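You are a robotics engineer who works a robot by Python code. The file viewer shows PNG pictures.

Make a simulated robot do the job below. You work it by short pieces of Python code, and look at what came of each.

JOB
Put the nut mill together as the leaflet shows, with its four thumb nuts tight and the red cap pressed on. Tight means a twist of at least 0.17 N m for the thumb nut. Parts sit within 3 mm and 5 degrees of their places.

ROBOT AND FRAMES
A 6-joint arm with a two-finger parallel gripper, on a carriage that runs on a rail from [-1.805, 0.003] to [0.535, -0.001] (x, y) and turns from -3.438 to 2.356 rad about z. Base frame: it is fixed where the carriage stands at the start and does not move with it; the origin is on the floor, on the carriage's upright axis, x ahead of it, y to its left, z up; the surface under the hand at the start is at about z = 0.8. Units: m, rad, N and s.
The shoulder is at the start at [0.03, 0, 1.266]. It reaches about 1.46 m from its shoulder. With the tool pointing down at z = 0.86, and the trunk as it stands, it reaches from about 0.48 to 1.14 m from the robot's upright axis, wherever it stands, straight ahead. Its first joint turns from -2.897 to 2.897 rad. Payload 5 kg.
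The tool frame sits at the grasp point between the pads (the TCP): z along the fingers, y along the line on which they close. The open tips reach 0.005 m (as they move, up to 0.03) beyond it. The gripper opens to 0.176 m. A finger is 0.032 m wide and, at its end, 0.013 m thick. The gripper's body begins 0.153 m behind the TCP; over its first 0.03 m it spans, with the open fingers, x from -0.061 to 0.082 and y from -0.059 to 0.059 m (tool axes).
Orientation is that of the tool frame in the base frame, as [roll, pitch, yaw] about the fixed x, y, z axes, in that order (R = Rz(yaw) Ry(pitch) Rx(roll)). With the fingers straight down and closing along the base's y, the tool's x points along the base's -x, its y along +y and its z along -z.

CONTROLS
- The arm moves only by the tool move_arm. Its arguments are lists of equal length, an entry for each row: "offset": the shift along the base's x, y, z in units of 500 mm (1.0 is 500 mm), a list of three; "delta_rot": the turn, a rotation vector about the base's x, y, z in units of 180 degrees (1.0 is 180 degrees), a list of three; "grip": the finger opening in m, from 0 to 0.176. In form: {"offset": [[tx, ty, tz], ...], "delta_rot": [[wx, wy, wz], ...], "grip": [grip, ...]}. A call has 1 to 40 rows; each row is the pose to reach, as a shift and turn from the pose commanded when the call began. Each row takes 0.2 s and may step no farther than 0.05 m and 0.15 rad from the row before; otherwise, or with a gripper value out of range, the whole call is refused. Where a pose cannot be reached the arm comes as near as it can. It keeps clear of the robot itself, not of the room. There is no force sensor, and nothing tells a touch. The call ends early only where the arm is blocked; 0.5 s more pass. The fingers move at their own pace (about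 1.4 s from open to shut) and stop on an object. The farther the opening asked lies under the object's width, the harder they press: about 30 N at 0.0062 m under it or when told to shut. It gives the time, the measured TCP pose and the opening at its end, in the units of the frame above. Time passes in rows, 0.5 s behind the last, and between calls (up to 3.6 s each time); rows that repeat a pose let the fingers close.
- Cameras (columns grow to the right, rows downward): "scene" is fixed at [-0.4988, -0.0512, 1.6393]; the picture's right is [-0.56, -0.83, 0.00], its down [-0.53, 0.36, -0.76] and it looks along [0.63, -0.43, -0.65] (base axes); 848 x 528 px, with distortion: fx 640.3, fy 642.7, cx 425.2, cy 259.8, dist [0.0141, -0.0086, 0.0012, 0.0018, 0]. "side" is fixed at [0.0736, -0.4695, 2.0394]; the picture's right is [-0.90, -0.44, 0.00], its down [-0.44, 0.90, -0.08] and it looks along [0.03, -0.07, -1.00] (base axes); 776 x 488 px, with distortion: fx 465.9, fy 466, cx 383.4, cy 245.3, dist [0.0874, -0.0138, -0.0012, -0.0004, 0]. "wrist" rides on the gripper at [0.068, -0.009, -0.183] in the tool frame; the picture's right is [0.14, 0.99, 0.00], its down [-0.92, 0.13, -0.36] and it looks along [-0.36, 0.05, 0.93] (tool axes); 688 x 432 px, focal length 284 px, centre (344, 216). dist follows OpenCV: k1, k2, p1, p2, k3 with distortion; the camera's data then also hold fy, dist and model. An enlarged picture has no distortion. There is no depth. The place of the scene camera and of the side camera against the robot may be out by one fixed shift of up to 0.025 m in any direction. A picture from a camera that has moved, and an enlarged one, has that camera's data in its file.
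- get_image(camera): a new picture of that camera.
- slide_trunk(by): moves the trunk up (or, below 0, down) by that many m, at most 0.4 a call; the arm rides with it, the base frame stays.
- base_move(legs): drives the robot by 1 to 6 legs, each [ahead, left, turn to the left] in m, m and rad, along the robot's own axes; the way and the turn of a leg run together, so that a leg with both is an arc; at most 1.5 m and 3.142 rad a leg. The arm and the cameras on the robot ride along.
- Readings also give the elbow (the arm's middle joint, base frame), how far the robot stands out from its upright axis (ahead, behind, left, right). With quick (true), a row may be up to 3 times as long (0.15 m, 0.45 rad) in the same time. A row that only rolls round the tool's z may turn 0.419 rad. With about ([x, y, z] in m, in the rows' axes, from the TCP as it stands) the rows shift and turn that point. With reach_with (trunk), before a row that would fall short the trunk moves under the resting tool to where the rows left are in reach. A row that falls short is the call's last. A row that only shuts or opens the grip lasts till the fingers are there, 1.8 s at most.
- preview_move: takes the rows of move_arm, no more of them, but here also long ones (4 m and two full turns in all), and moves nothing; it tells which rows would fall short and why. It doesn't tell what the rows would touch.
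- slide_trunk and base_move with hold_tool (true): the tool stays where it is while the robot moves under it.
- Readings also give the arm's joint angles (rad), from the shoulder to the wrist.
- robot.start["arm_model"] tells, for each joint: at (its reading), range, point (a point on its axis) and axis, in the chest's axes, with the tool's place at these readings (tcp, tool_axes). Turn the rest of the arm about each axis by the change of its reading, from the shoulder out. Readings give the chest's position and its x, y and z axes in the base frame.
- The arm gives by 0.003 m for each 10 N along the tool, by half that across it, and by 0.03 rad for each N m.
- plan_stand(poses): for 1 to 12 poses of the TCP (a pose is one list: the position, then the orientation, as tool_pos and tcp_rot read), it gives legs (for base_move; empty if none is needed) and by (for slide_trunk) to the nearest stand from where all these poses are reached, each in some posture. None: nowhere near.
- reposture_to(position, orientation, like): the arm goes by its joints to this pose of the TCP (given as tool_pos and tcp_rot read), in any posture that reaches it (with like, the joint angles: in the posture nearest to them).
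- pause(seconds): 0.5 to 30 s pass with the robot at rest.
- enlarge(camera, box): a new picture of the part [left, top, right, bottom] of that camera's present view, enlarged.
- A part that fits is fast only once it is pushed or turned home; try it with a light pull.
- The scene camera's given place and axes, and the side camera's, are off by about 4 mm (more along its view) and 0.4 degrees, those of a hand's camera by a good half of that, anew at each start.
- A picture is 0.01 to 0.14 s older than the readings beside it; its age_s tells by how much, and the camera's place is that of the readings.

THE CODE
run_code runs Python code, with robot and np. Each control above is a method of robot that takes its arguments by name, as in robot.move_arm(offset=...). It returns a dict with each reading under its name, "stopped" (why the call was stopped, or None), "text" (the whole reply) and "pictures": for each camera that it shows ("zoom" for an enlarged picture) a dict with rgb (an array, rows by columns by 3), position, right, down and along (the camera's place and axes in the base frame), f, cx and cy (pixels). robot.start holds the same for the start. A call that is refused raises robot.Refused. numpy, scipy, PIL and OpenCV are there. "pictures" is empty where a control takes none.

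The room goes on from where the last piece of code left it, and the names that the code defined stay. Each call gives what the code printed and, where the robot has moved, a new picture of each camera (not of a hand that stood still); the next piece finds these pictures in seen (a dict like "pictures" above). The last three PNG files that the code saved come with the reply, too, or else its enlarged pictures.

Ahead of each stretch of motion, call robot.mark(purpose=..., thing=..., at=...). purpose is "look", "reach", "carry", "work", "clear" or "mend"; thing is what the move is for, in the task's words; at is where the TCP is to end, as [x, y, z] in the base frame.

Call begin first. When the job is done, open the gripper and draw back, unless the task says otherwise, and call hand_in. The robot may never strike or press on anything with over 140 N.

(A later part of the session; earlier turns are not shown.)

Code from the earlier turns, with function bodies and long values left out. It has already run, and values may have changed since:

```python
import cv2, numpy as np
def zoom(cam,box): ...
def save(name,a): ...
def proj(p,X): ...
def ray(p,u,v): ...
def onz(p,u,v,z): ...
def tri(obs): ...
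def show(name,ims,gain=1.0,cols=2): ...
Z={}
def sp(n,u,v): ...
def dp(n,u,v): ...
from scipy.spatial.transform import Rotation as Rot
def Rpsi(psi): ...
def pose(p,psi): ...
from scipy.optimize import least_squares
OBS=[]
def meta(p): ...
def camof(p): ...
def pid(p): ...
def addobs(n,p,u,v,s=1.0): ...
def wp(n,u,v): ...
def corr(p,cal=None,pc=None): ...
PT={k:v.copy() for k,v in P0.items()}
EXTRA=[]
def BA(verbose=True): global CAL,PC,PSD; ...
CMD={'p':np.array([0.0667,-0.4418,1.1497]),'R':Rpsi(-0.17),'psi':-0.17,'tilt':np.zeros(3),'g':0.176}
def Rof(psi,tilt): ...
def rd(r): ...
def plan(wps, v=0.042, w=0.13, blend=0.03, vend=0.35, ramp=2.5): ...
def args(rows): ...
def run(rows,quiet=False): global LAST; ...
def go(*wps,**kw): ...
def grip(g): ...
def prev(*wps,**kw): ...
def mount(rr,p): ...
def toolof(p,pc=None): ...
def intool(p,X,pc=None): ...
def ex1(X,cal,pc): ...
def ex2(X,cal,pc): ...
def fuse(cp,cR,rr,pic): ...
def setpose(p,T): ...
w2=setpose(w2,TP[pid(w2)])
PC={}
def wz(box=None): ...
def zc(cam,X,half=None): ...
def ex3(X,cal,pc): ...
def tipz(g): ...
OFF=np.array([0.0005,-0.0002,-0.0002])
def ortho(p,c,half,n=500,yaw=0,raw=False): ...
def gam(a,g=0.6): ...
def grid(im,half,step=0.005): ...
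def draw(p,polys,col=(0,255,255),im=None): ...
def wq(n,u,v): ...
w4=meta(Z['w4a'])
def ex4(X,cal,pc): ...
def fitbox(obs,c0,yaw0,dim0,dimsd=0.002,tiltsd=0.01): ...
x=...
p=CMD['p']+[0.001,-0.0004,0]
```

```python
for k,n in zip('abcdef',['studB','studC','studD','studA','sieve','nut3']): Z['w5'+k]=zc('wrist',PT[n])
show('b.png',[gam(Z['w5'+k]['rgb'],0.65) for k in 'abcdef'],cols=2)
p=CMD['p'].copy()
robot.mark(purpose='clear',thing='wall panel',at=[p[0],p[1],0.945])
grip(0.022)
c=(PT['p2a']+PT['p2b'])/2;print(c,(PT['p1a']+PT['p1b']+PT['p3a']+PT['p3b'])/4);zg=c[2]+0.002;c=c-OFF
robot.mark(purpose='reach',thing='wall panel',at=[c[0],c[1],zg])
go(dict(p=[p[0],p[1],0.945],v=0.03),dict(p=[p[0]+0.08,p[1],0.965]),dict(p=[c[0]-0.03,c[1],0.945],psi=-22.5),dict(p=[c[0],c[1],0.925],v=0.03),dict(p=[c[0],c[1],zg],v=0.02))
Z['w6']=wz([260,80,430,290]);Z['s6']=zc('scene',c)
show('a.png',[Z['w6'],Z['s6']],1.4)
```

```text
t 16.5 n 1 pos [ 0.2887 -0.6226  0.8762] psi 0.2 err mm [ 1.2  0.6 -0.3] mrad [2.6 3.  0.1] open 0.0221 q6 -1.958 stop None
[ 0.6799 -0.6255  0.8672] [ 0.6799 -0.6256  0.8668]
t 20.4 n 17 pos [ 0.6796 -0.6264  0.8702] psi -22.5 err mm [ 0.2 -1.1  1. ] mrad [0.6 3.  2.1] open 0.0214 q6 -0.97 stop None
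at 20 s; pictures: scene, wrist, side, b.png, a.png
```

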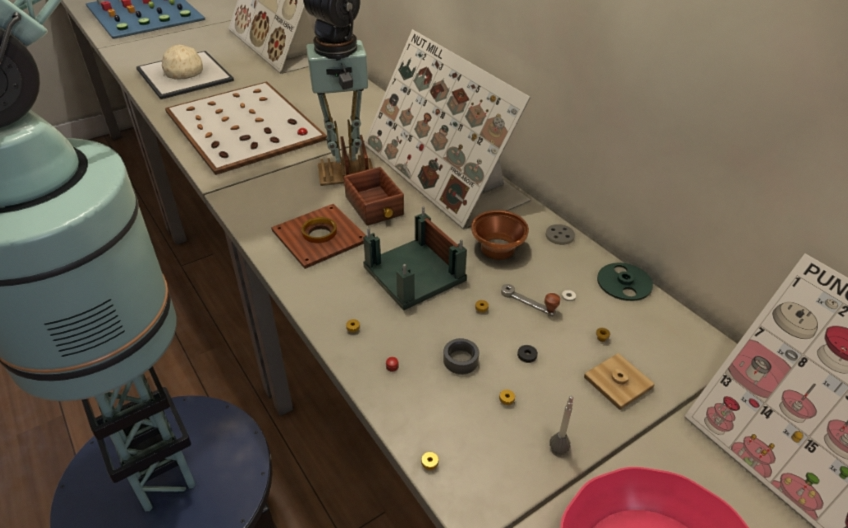

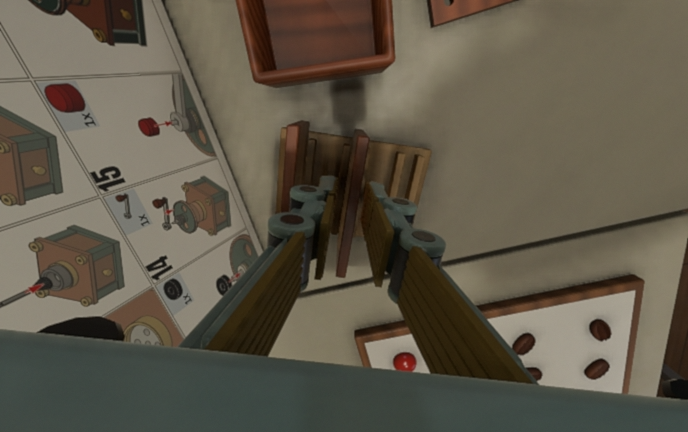

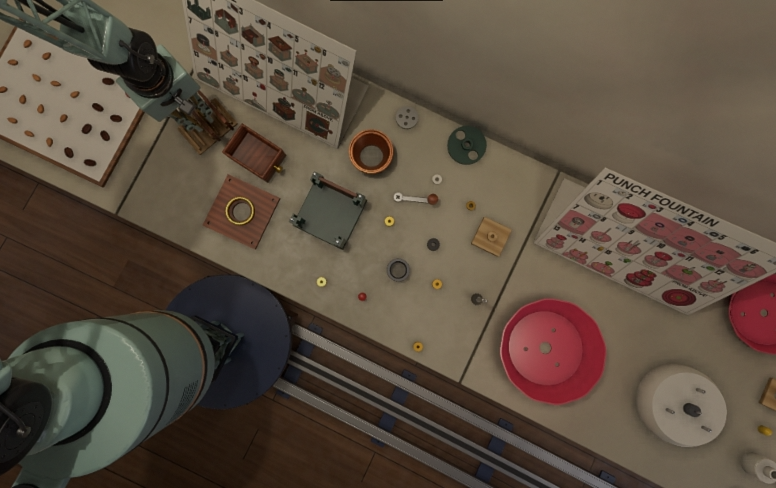

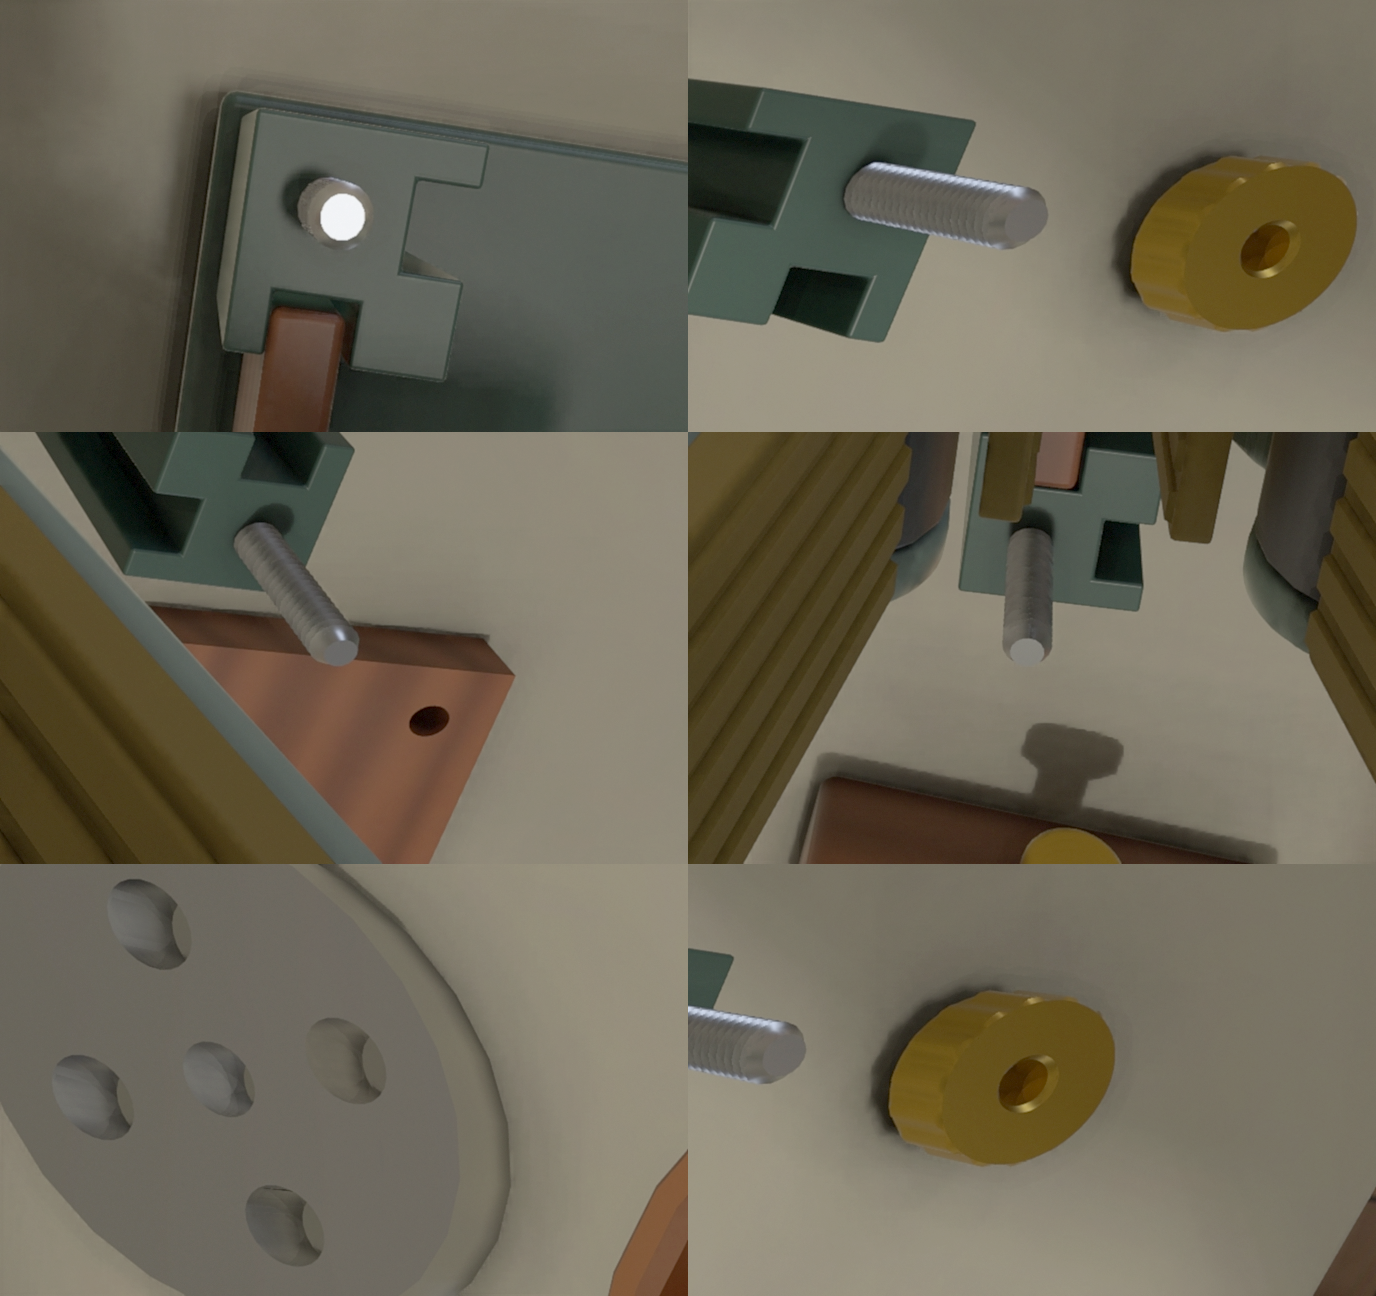

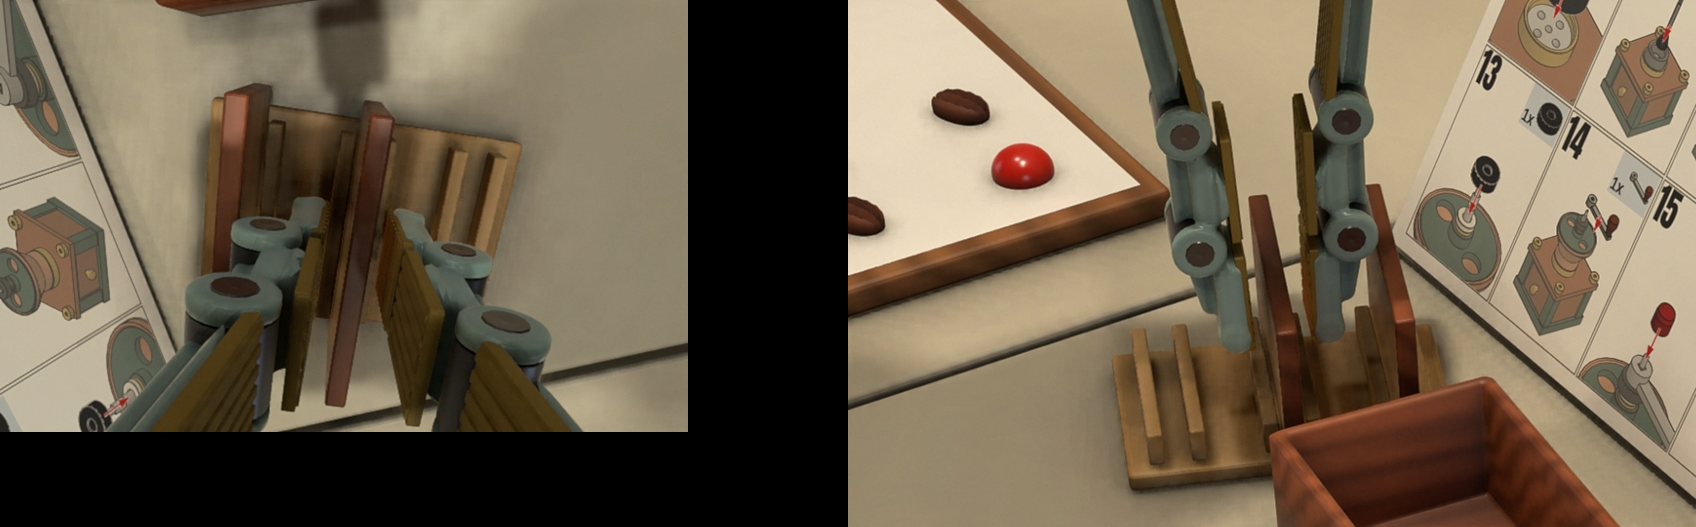

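```python
for n,o in [('studB',wq('w5a',343,217)),('studC',wq('w5b',1026,220)),('nut3',wq('w5b',1271,249)),('studD',wq('w5c',339,652)),('h3',wq('w5c',429,721)),('studA',wq('w5d',1027,652)),('sieve',wq('w5e',219,1079))]: addobs(n,*o,1.5)
BA()
print([PT['stud'+k] for k in 'ABCD'])
grip(0.0)
c=CMD['p'].copy();t=(PT['studA']+PT['studD'])/2-OFF
robot.mark(purpose='carry',thing='wall panel',at=[t[0],t[1],0.8765])
go(dict(p=[c[0],c[1],0.92],v=0.025),dict(p=[c[0]-0.05,c[1]+0.02,0.985],psi=-30),dict(p=[t[0]+0.02,t[1],0.99],psi=-90),dict(p=[t[0],t[1],0.975],v=0.03),dict(p=[t[0],t[1],0.946],v=0.02))
for k,n in zip('abcdef',['studD','studC','studB','studA','h2','h3']): Z['w7'+k]=zc('wrist',PT[n])
show('b.png',[gam(Z['w7'+k]['rgb'],0.65) for k in 'abcdef'],cols=2)
Z['s7']=zc('scene',t+[0,0,0.02]);Z['w7']=wz([280,215,400,290])
show('a.png',[gam(Z[k]['rgb'],0.7) for k in('s7','w7')])
```

```text
scene [ 1.9   6.3  -1.78 -5.78  6.14  0.18] +- [2.09 1.34 2.4  1.15 1.1  1.2 ]
side [ 7.67  5.36 -6.21 -1.47 -1.54  1.61] +- [2.74 2.1  2.28 1.96 1.96 1.  ]
wrist [-3.72 -0.79 -0.43 -0.21 -0.07  1.76] +- [0.31 1.53 1.92 1.17 1.18 0.96]
rms 0.5178898590470862
bad [('p1b', 'side', array([-2.5,  0.7])), ('p2b', 'side', array([-0.1,  3.4])), ('p3b', 'side', array([-2.7,  0.3]))]
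[array([ 0.35  , -0.6232,  0.8965]), array([ 0.2249, -0.623 ,  0.8966]), array([ 0.2249, -0.498 ,  0.8966]), array([ 0.35  , -0.4981,  0.8966])]
t 20.9 n 1 pos [ 0.6796 -0.6264  0.8701] psi -22.5 err mm [ 0.2 -1.1  0.9] mrad [-0.2  1.2  2.1] open 0.0079 q6 -0.97 stop None
t 24.5 n 16 pos [ 0.3507 -0.5609  0.9467] psi -90.0 err mm [ 1.2 -0.4  0.7] mrad [-5.   0.6  3.2] open 0.0079 q6 -0.353 stop None
at 24 s; pictures: scene, wrist, side, b.png, a.png
```

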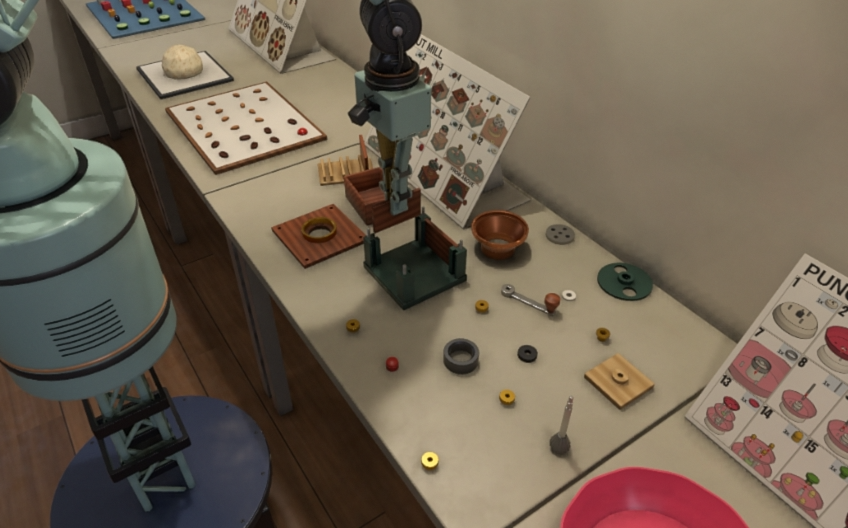

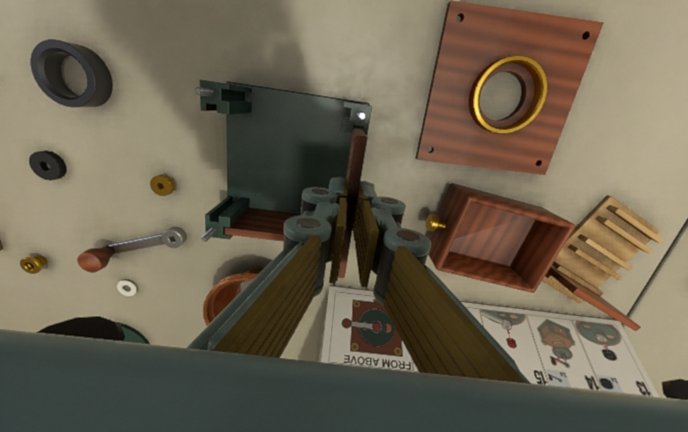

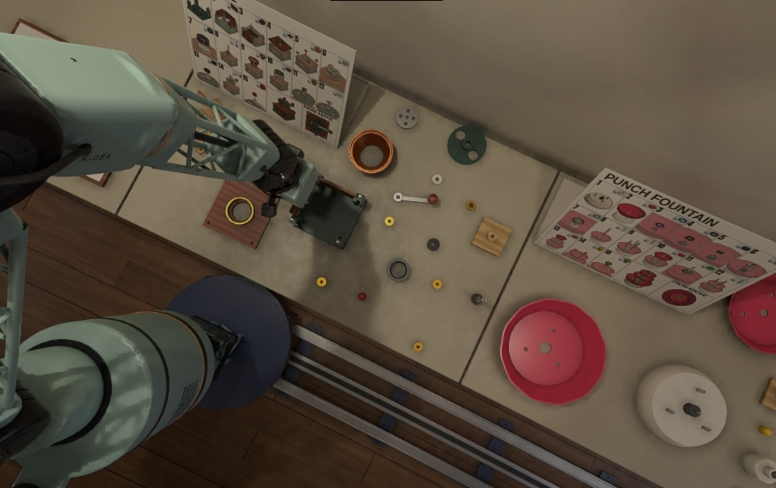

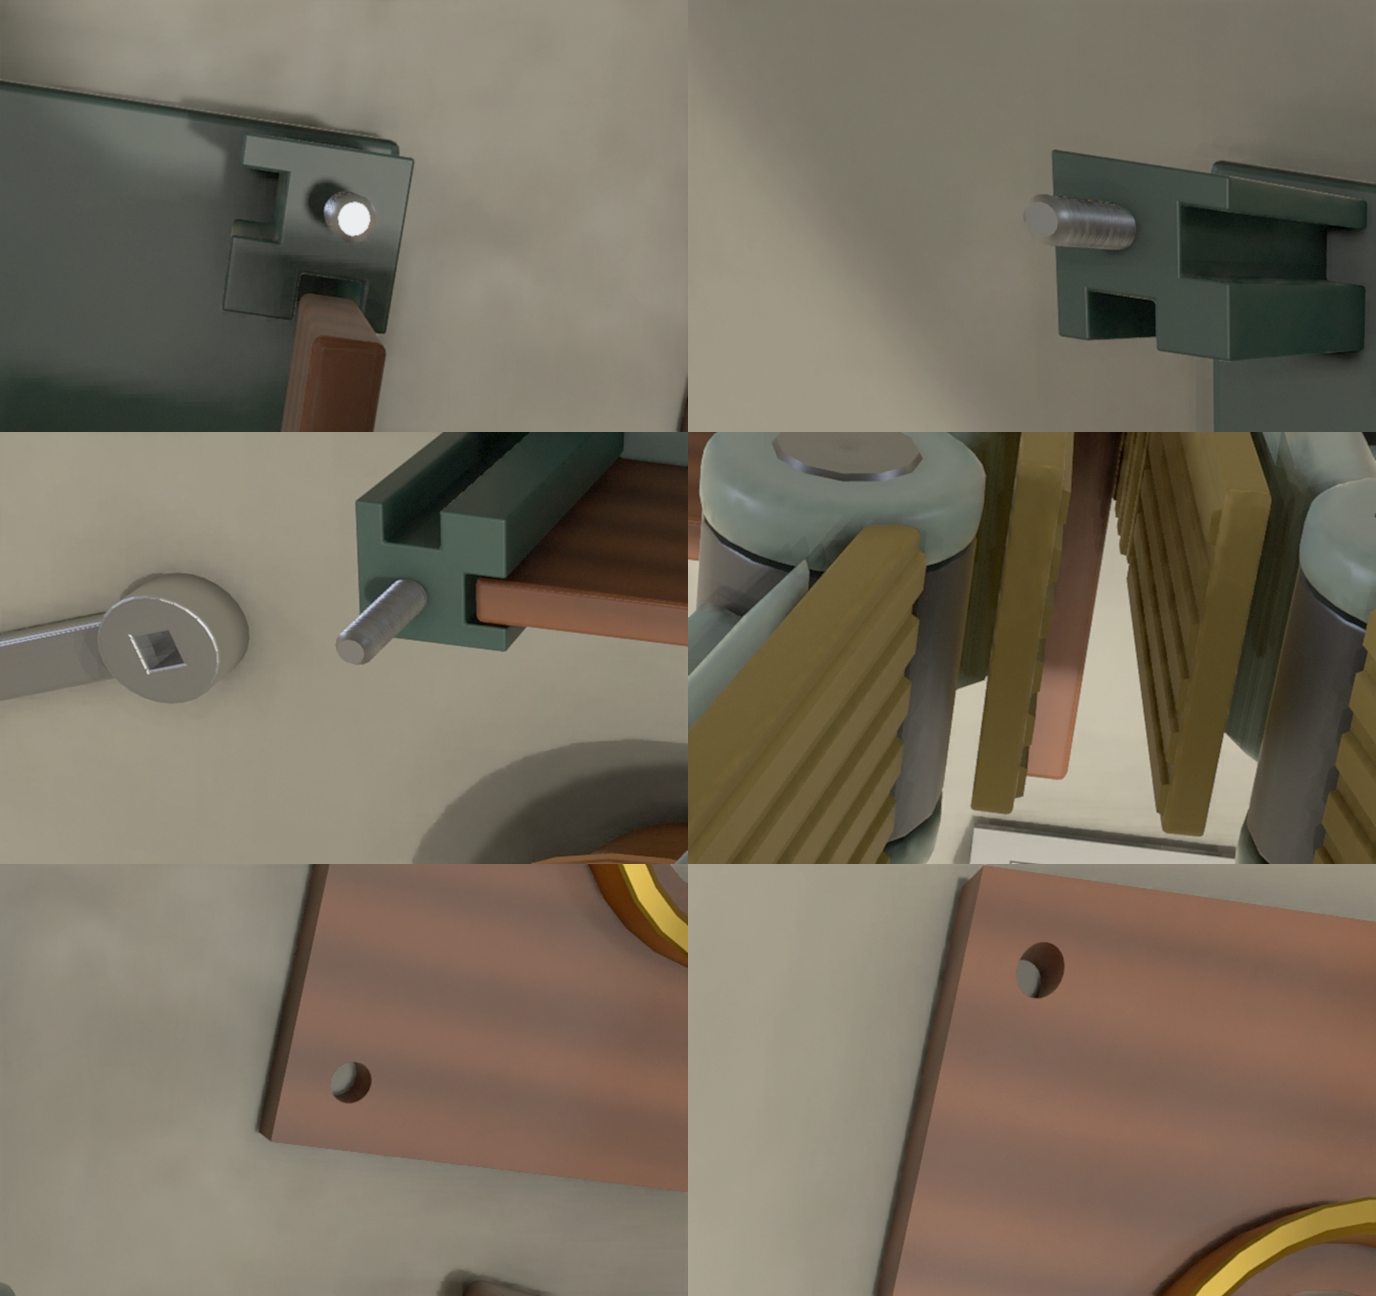

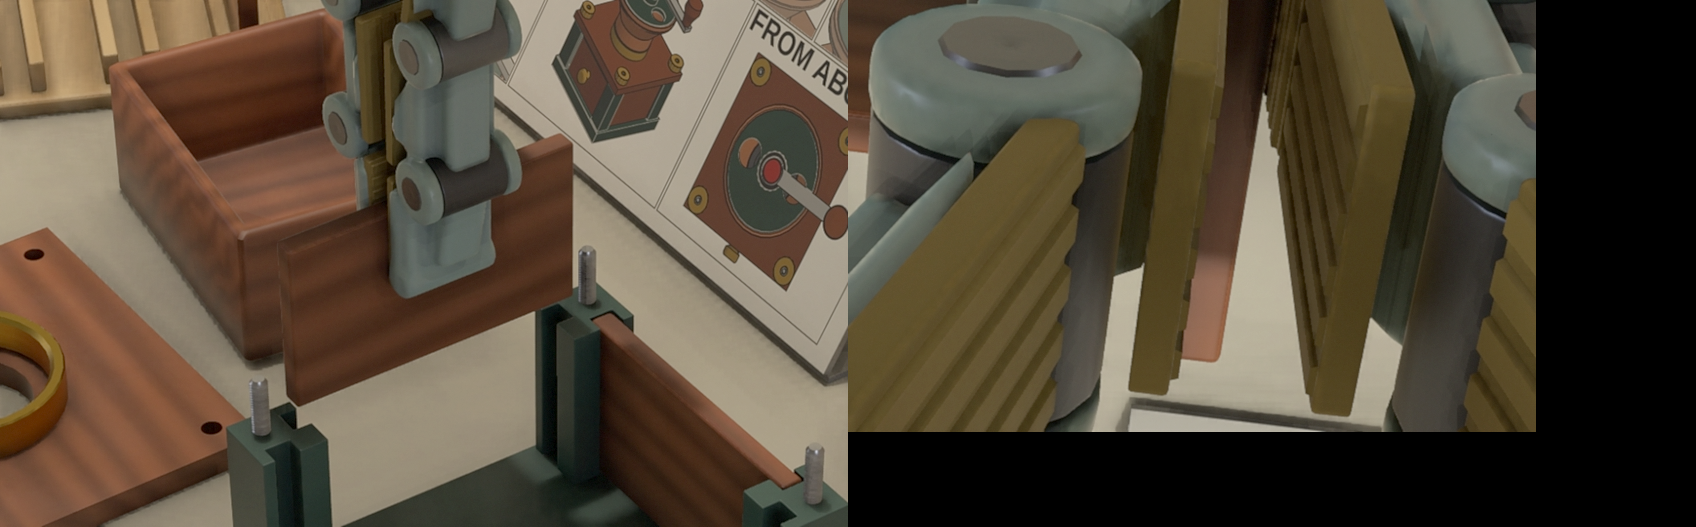

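```python
for n,o in [('studD',wq('w7a',354,218)),('studC',wq('w7b',1041,219)),('studB',wq('w7c',351,652)),('hub',wq('w7c',157,651)),('h2',wq('w7e',351,1082)),('h3',wq('w7f',1040,970))]: addobs(n,*o,1.5)
w7=meta(Z['w7a'])
for n,u,v in [('f7_dp',337,128),('f7_dm',411,195),('f7_mm',409,56)]: addobs(n,Z['s7'],u,v,1.5)
for n,u,v in [('f7_dm',275,239),('f7_dp',411,257),('f7_mm',252,300)]:
    q=meta(Z['w4']);q.update({a:w7[a] for a in('position','right','down','along')});addobs(n,q,u,v,1.5)
def ex5(X,cal,pc):
    return np.concatenate([(intool(w7,X['f7_'+k],pc)-intool(w4,X['f4_'+k],pc))/0.0002 for k in('dp','dm')])
EXTRA.append(ex5);BA()
for k in 'ABCD': print(PT['stud'+k],np.round(PSD['stud'+k]*1000,1))
print({k:np.round(v*1000,2) for k,v in PC.items()}.values())
x=fitbox([(wq('w7a',302,293),(-1,-1,-1)),(wq('w7a',358,298),(-1,1,-1)),(wq('w7a',311,335),(-1,-1,1)),(wq('w7a',387,342),(-1,1,1)),(wp('w7',1220,362),(1,1,1)),
 (sp('s7',287,249),(-1,-1,1)),(sp('s7',277,240),(-1,1,1)),(sp('s7',297,407),(-1,-1,-1)),(sp('s7',287,397),(-1,1,-1)),(sp('s7',573,143),(1,-1,1)),(sp('s7',560,134),(1,1,1)),(sp('s7',572,293),(1,-1,-1))],[0.35,-0.56,0.915],-90,np.array([0.1055,0.0078,0.062]))
print((PT['studA']+PT['studD'])/2,toolof(w7)[0],CMD['p'],intool(w7,x[:3]))
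```

```text
scene [ 2.98  6.64 -1.76 -5.73  6.64 -0.  ] +- [1.2  1.23 2.36 1.1  0.95 1.  ]
side [ 8.93  5.33 -6.06 -1.53 -1.15  1.84] +- [2.24 1.98 2.25 1.83 1.77 0.84]
wrist [-3.88 -0.06 -0.19  0.14 -0.1   2.07] +- [0.23 0.84 1.84 0.9  1.   0.87]
rms 0.508885392505994
bad [('p1b', 'side', array([-2.5,  0.7])), ('p2b', 'side', array([-0.1,  3.4])), ('p3b', 'side', array([-2.7,  0.3]))]
[ 0.3508 -0.6235  0.8966] [0.5 0.3 2. ]
[ 0.2256 -0.6233  0.8967] [0.5 0.3 2. ]
[ 0.2257 -0.4982  0.8967] [0.5 0.3 2. ]
[ 0.3509 -0.4984  0.8967] [0.4 0.3 2. ]
dict_values([array([ 0.09, -0.05,  0.06,  0.16, -0.08, -0.24]), array([ 0.34,  0.  ,  0.11, -0.5 , -0.46,  0.43]), array([-0.31, -0.24, -0.62,  0.45,  0.23, -1.  ]), array([-0.11, -0.03,  0.14, -0.21,  0.06,  0.78]), array([-0.35,  0.28, -0.25,  0.83,  0.08, -0.32]), array([ 0.33,  0.04,  0.49, -0.77, -0.22,  0.31])])
centre [ 0.3499 -0.5618  0.9145] tilt deg [-0.0526 -0.5896] yaw -89.79168186467108 dim [0.1054 0.0078 0.0606] res [-0.7 -1.5 -1.1  1.4  1.8 -1.1 -1.1  2.3 -0.7  1.2  1.3  3.9 -1.8  0.5 -0.4  0.3 -3.  -2.3 -0.9  0.1 -1.5 -2.5 -0.8  2.3]
[ 0.3509 -0.5609  0.8966] [ 0.3499 -0.5606  0.946 ] [ 0.3495 -0.5605  0.946 ] [-0.0012  0.      0.0314]
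at 24 s; pictures: none, as the robot has not moved
```

```python
p=CMD['p']+[0.0007,0.0008,0]
robot.mark(purpose='carry',thing='wall panel',at=[p[0],p[1],0.877])
go(dict(p=[p[0],p[1],0.942],psi=-90.2,v=0.004),dict(p=[p[0],p[1],0.93],v=0.007),dict(p=[p[0],p[1],0.885],v=0.015),dict(p=[p[0],p[1],0.877],v=0.006))
for k,n in zip('abcd',['studD','studC','studB','studA']): Z['w8'+k]=zc('wrist',PT[n])
show('b.png',[gam(Z['w8'+k]['rgb'],0.65) for k in 'abcd'],cols=2)
show('a.png',[gam(zc('scene',[0.35,-0.56,0.86])['rgb'],0.7)])
```

```text
t 26.5 n 9 pos [ 0.3516 -0.5595  0.8785] psi -90.2 err mm [1.4 0.2 1.5] mrad [-3.   0.6  4.7] open 0.0079 q6 -0.361 stop None
at 27 s; pictures: scene, wrist, side, b.png, a.png
```

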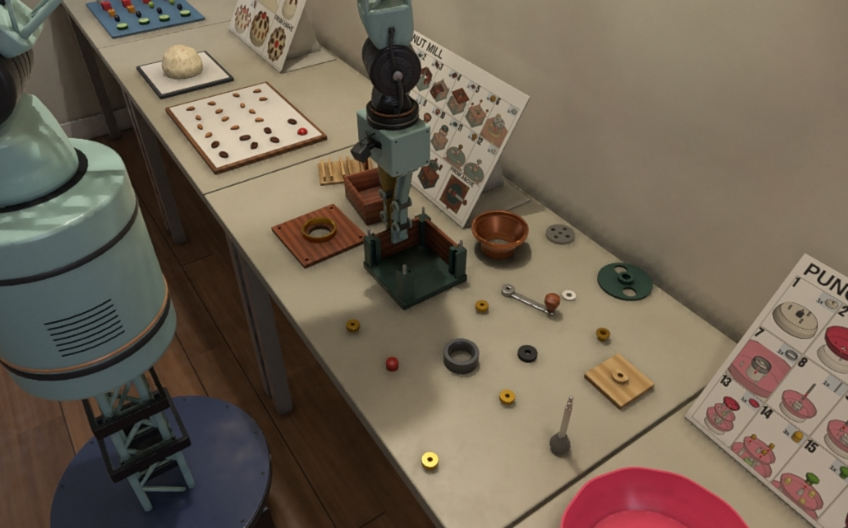

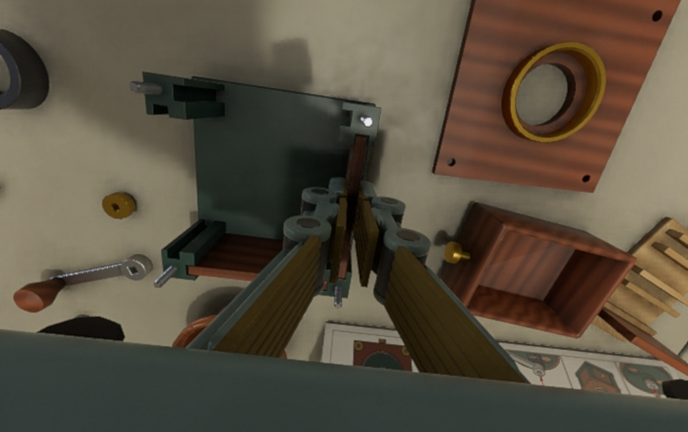

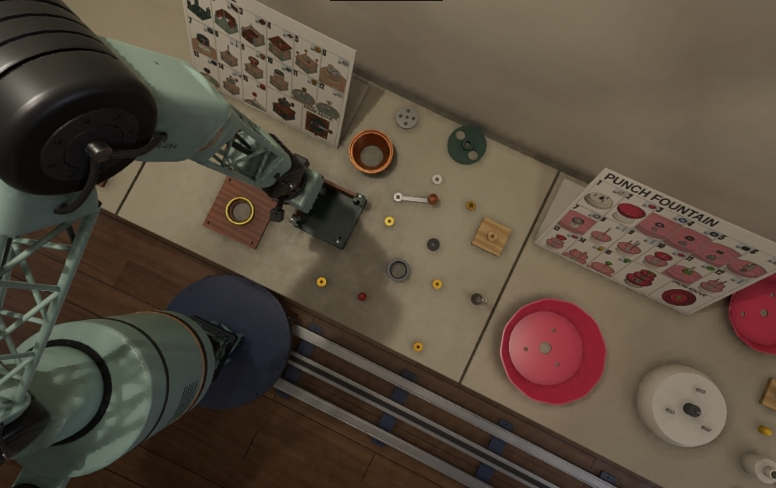

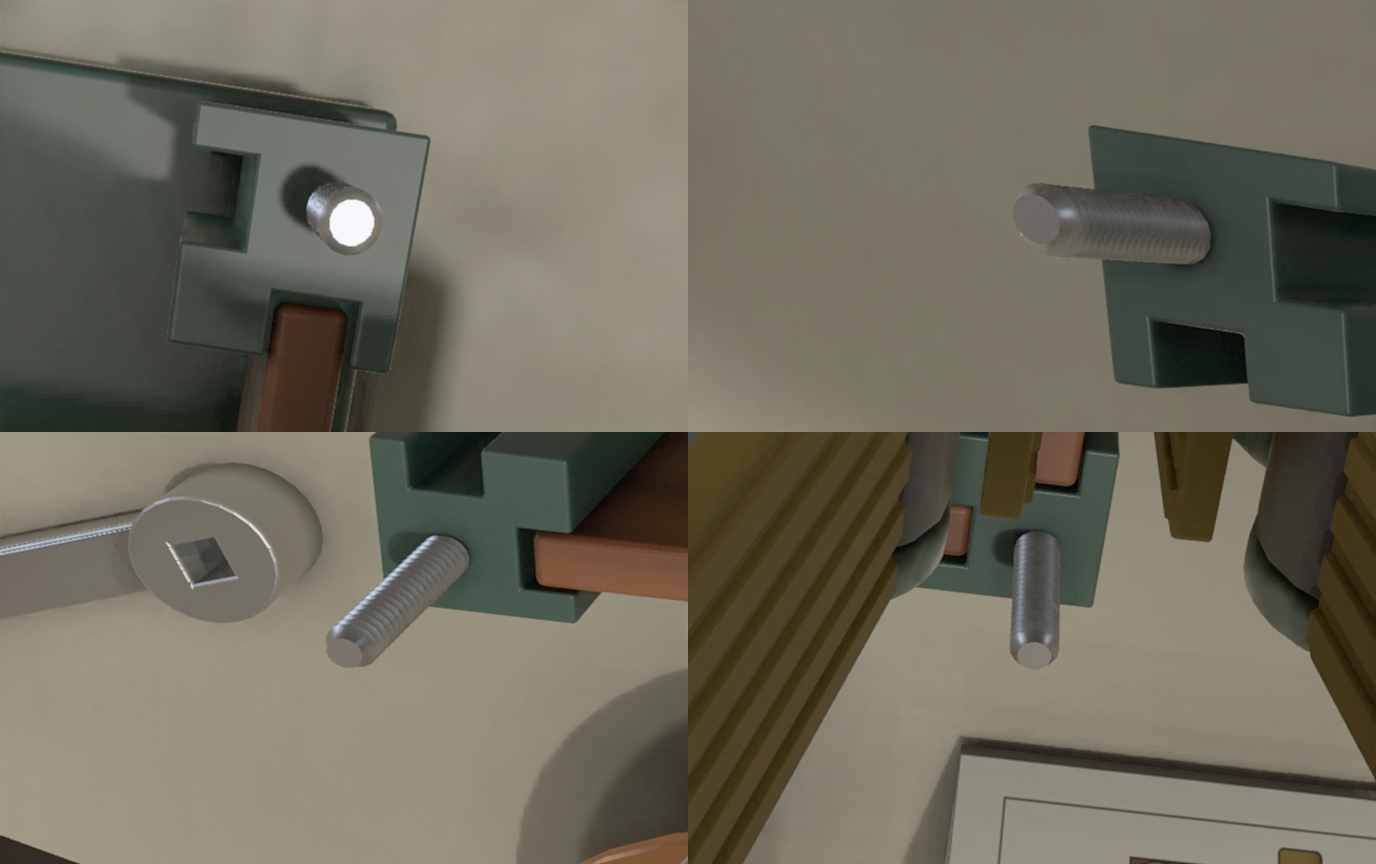

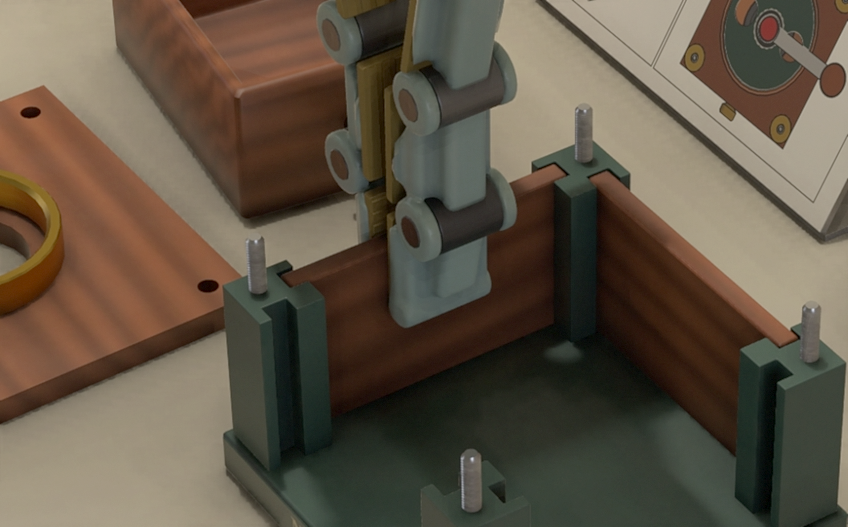

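```python
for n,o in [('studD',wq('w8a',352,222)),('studC',wq('w8b',1036,218)),('studB',wq('w8c',345,652)),('hub',wq('w8c',202,560)),('studA',wq('w8d',1034,655))]: addobs(n,*o,1.5)
BA(False)
OFF=np.array([0.0006,-0.0002,0.0002])
p=CMD['p'].copy()
robot.mark(purpose='clear',thing='wall panel',at=[p[0],p[1],0.945])
grip(0.022)
c=(PT['p3a']+PT['p3b'])/2;print(c);zg=c[2]+0.002;c=c-OFF
robot.mark(purpose='reach',thing='wall panel',at=[c[0],c[1],zg])
go(dict(p=[p[0],p[1],0.945],v=0.03),dict(p=[p[0]+0.05,p[1]-0.02,0.965],psi=-80),dict(p=[c[0]-0.02,c[1]+0.005,0.945],psi=-22.5),dict(p=[c[0],c[1],0.925],v=0.03),dict(p=[c[0],c[1],zg],v=0.02))
r=grip(0.0)
assert 0.005<r['opening']<0.011
c=CMD['p'].copy();t=(PT['studB']+PT['studC'])/2-OFF
robot.mark(purpose='carry',thing='wall panel',at=[t[0],t[1],0.877])
go(dict(p=[c[0],c[1],0.92],v=0.025),dict(p=[c[0]-0.05,c[1]+0.03,0.99],psi=-28),dict(p=[t[0]+0.02,t[1],0.99],psi=-90.2),dict(p=[t[0],t[1],0.975],v=0.03),dict(p=[t[0],t[1],0.946],v=0.02))
for k,n in zip('abcdef',['studC','studD','studA','nut1','wheel','nut2']): Z['w9'+k]=zc('wrist',PT[n])
show('b.png',[gam(Z['w9'+k]['rgb'],0.65) for k in 'abcdef'],cols=2)
Z['s9']=zc('scene',t+[0,0,0.02]);Z['w9']=wz([280,215,400,290])
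show('a.png',[gam(Z[k]['rgb'],0.7) for k in('s9','w9')])
```

```text
t 27.1 n 1 pos [ 0.3516 -0.5596  0.8785] psi -90.2 err mm [1.4 0.1 1.5] mrad [-3.   0.6  4.7] open 0.0219 q6 -0.361 stop None
[ 0.6636 -0.6674  0.8667]
t 31.0 n 17 pos [ 0.6648 -0.6669  0.8698] psi -22.5 err mm [1.8 0.3 1.1] mrad [-0.3  3.4  0.1] open 0.0218 q6 -0.997 stop None
t 31.7 n 1 pos [ 0.6647 -0.6669  0.8697] psi -22.5 err mm [1.7 0.3 1. ] mrad [-0.3  3.4  0.1] open 0.008 q6 -0.997 stop None
t 35.5 n 17 pos [ 0.2257 -0.5596  0.9459] psi -90.2 err mm [ 0.4  1.  -0.1] mrad [ 0.   0.6 -1.3] open 0.008 q6 -0.524 stop None
at 36 s; pictures: scene, wrist, side, b.png, a.png
```

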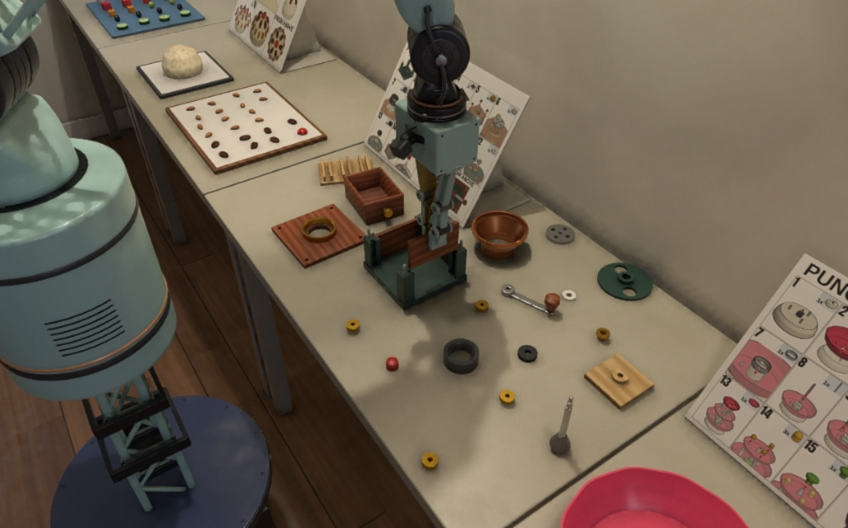

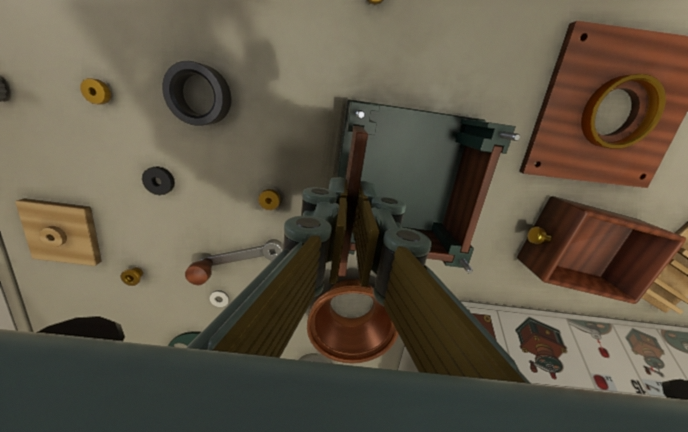

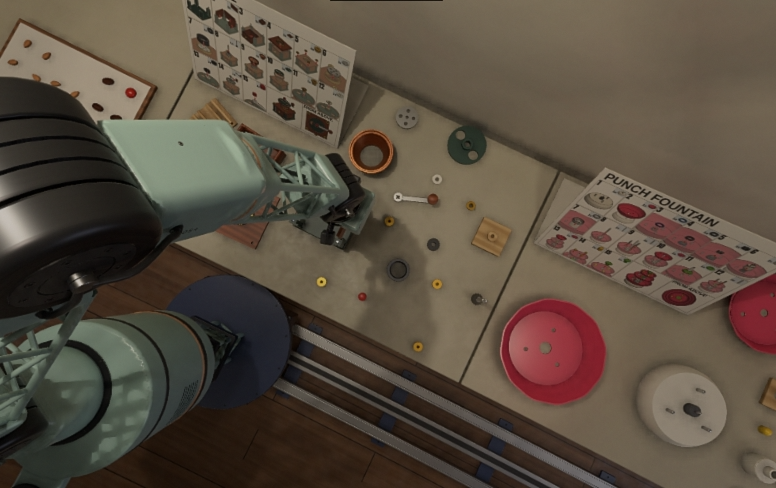

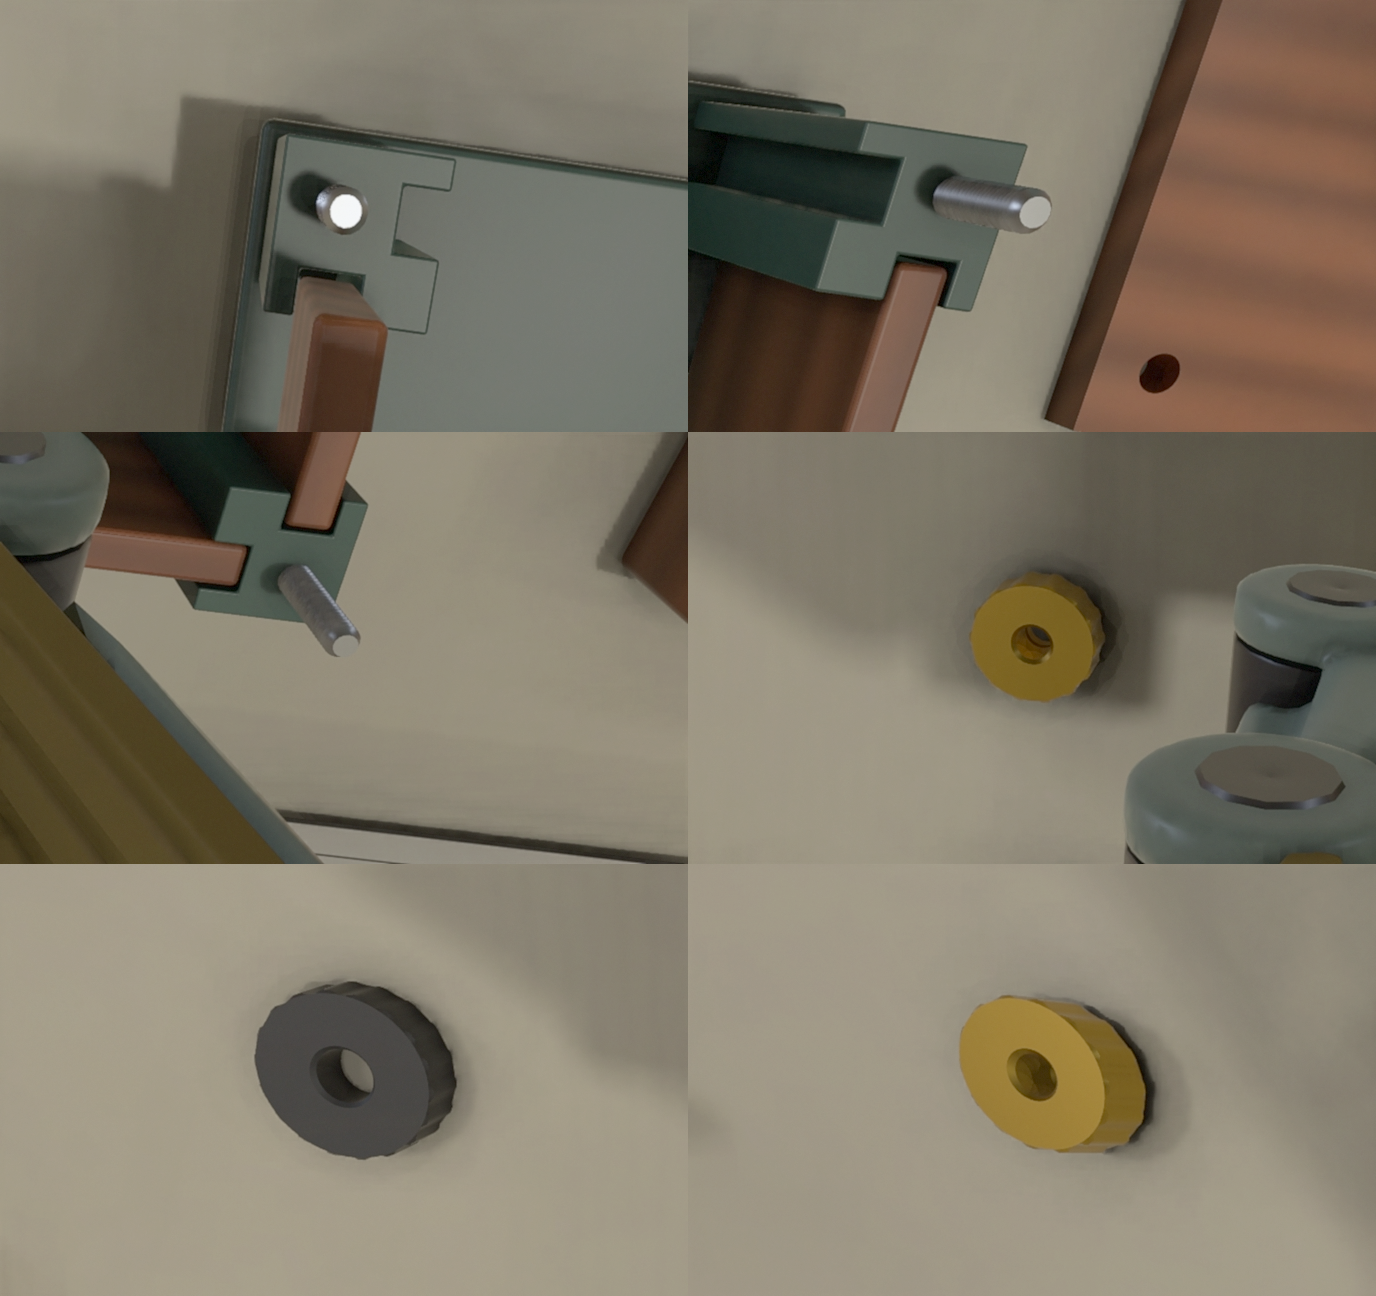

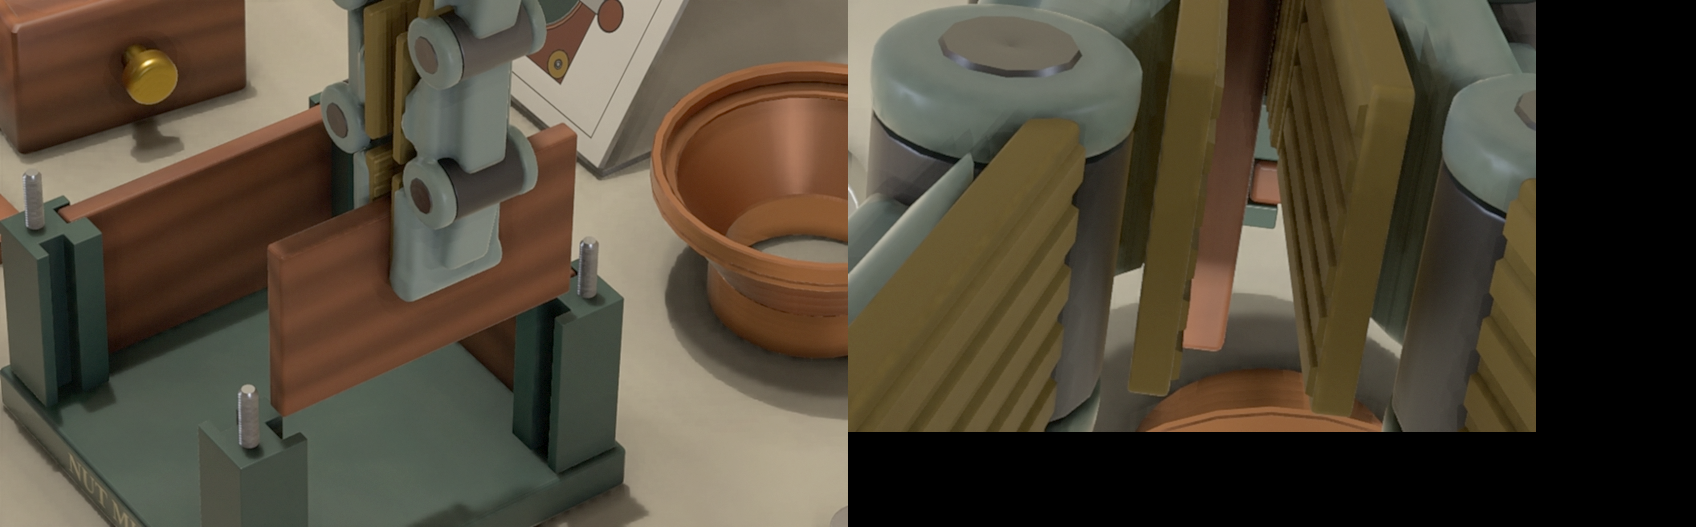

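```python
for n,o in [('studC',wq('w9a',346,211)),('studD',wq('w9b',1035,212)),('h2',wq('w9b',1160,373)),('studA',wq('w9c',345,645)),('nut1',wq('w9d',1032,644)),('wheel',wq('w9e',341,1076)),('nut2',wq('w9f',1032,1074))]: addobs(n,*o,1.5)
w9=meta(Z['w9a']);BA()
print({k:np.round(v*1000,2) for k,v in PC.items()}.values())
x=fitbox([(wq('w9a',298,276),(-1,-1,-1)),(wq('w9a',353,281),(-1,1,-1)),(wq('w9a',314,313),(-1,-1,1)),(wq('w9a',389,320),(-1,1,1)),(wp('w9',1224,352),(1,1,1)),
 (sp('s9',282,255),(-1,-1,1)),(sp('s9',268,244),(-1,1,1)),(sp('s9',285,417),(-1,-1,-1)),(sp('s9',272,407),(-1,1,-1)),(sp('s9',577,132),(1,-1,1)),(sp('s9',563,122),(1,1,1)),(sp('s9',569,289),(1,-1,-1))],[0.225,-0.56,0.915],-90,np.array([0.1055,0.0078,0.062]))
print((PT['studB']+PT['studC'])/2,toolof(w9)[0],CMD['p'],intool(w9,x[:3]))
# drawer pose from the fixed cameras
Z['dd']=zc('side',[0.525,-0.61,0.85],48);Z['sd']=zc('scene',[0.525,-0.61,0.83]);Z['wd']=wz([510,170,688,310])
cd=np.array([0.526,-0.612,0.853])
show('a.png',[grid(gam(ortho(p,cd,0.09,700),0.8),0.09,0.01) for p in (Z['d_rack'],Z['sd'],Z['wd'])],cols=3)
```

```text
scene [ 3.5   6.54 -1.78 -5.71  6.69  0.5 ] +- [1.1  1.19 2.34 1.07 0.91 0.92]
side [ 9.14  4.98 -6.09 -1.79 -1.38  2.31] +- [2.18 1.92 2.24 1.77 1.72 0.8 ]
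wrist [-4.    0.13 -0.14 -0.08  0.3   2.16] +- [0.2  0.78 1.84 0.82 0.85 0.81]
rms 0.5005941421769589
bad [('p1b', 'side', array([-2.5,  0.7])), ('p2b', 'side', array([-0.2,  3.4])), ('p3b', 'side', array([-2.8,  0.3]))]
dict_values([array([ 0.11, -0.05,  0.08,  0.13, -0.21, -0.25]), array([ 0.36, -0.01,  0.16, -0.59, -0.55,  0.11]), array([-0.03, -0.32, -0.06, -0.5 ,  0.03,  0.45]), array([-0.28, -0.25, -0.56,  0.47,  0.3 , -1.52]), array([-0.06, -0.04,  0.23, -0.17,  0.09,  0.29]), array([-0.12,  0.39, -0.12,  1.04, -0.06, -0.74]), array([-0.29,  0.37, -0.31,  0.44,  0.14,  1.06]), array([ 0.32, -0.06,  0.6 , -0.82, -0.2 ,  0.23])])
centre [ 0.2254 -0.5602  0.9151] tilt deg [-0.0663 -0.0242] yaw -89.95568889886559 dim [0.1054 0.0076 0.0611] res [-0.6 -1.2 -0.9  1.5  1.1 -0.6 -1.7  2.5 -0.4  0.6 -1.2  3.1 -1.8  0.2 -1.7  1.3 -2.8 -2.7 -0.4  0.2 -1.6 -2.5  0.1  1.5]
[ 0.226  -0.5608  0.8969] [ 0.2254 -0.5609  0.946 ] [ 0.2253 -0.5606  0.946 ] [ 0.0007 -0.0001  0.0309]
at 36 s; pictures: none, as the robot has not moved
```

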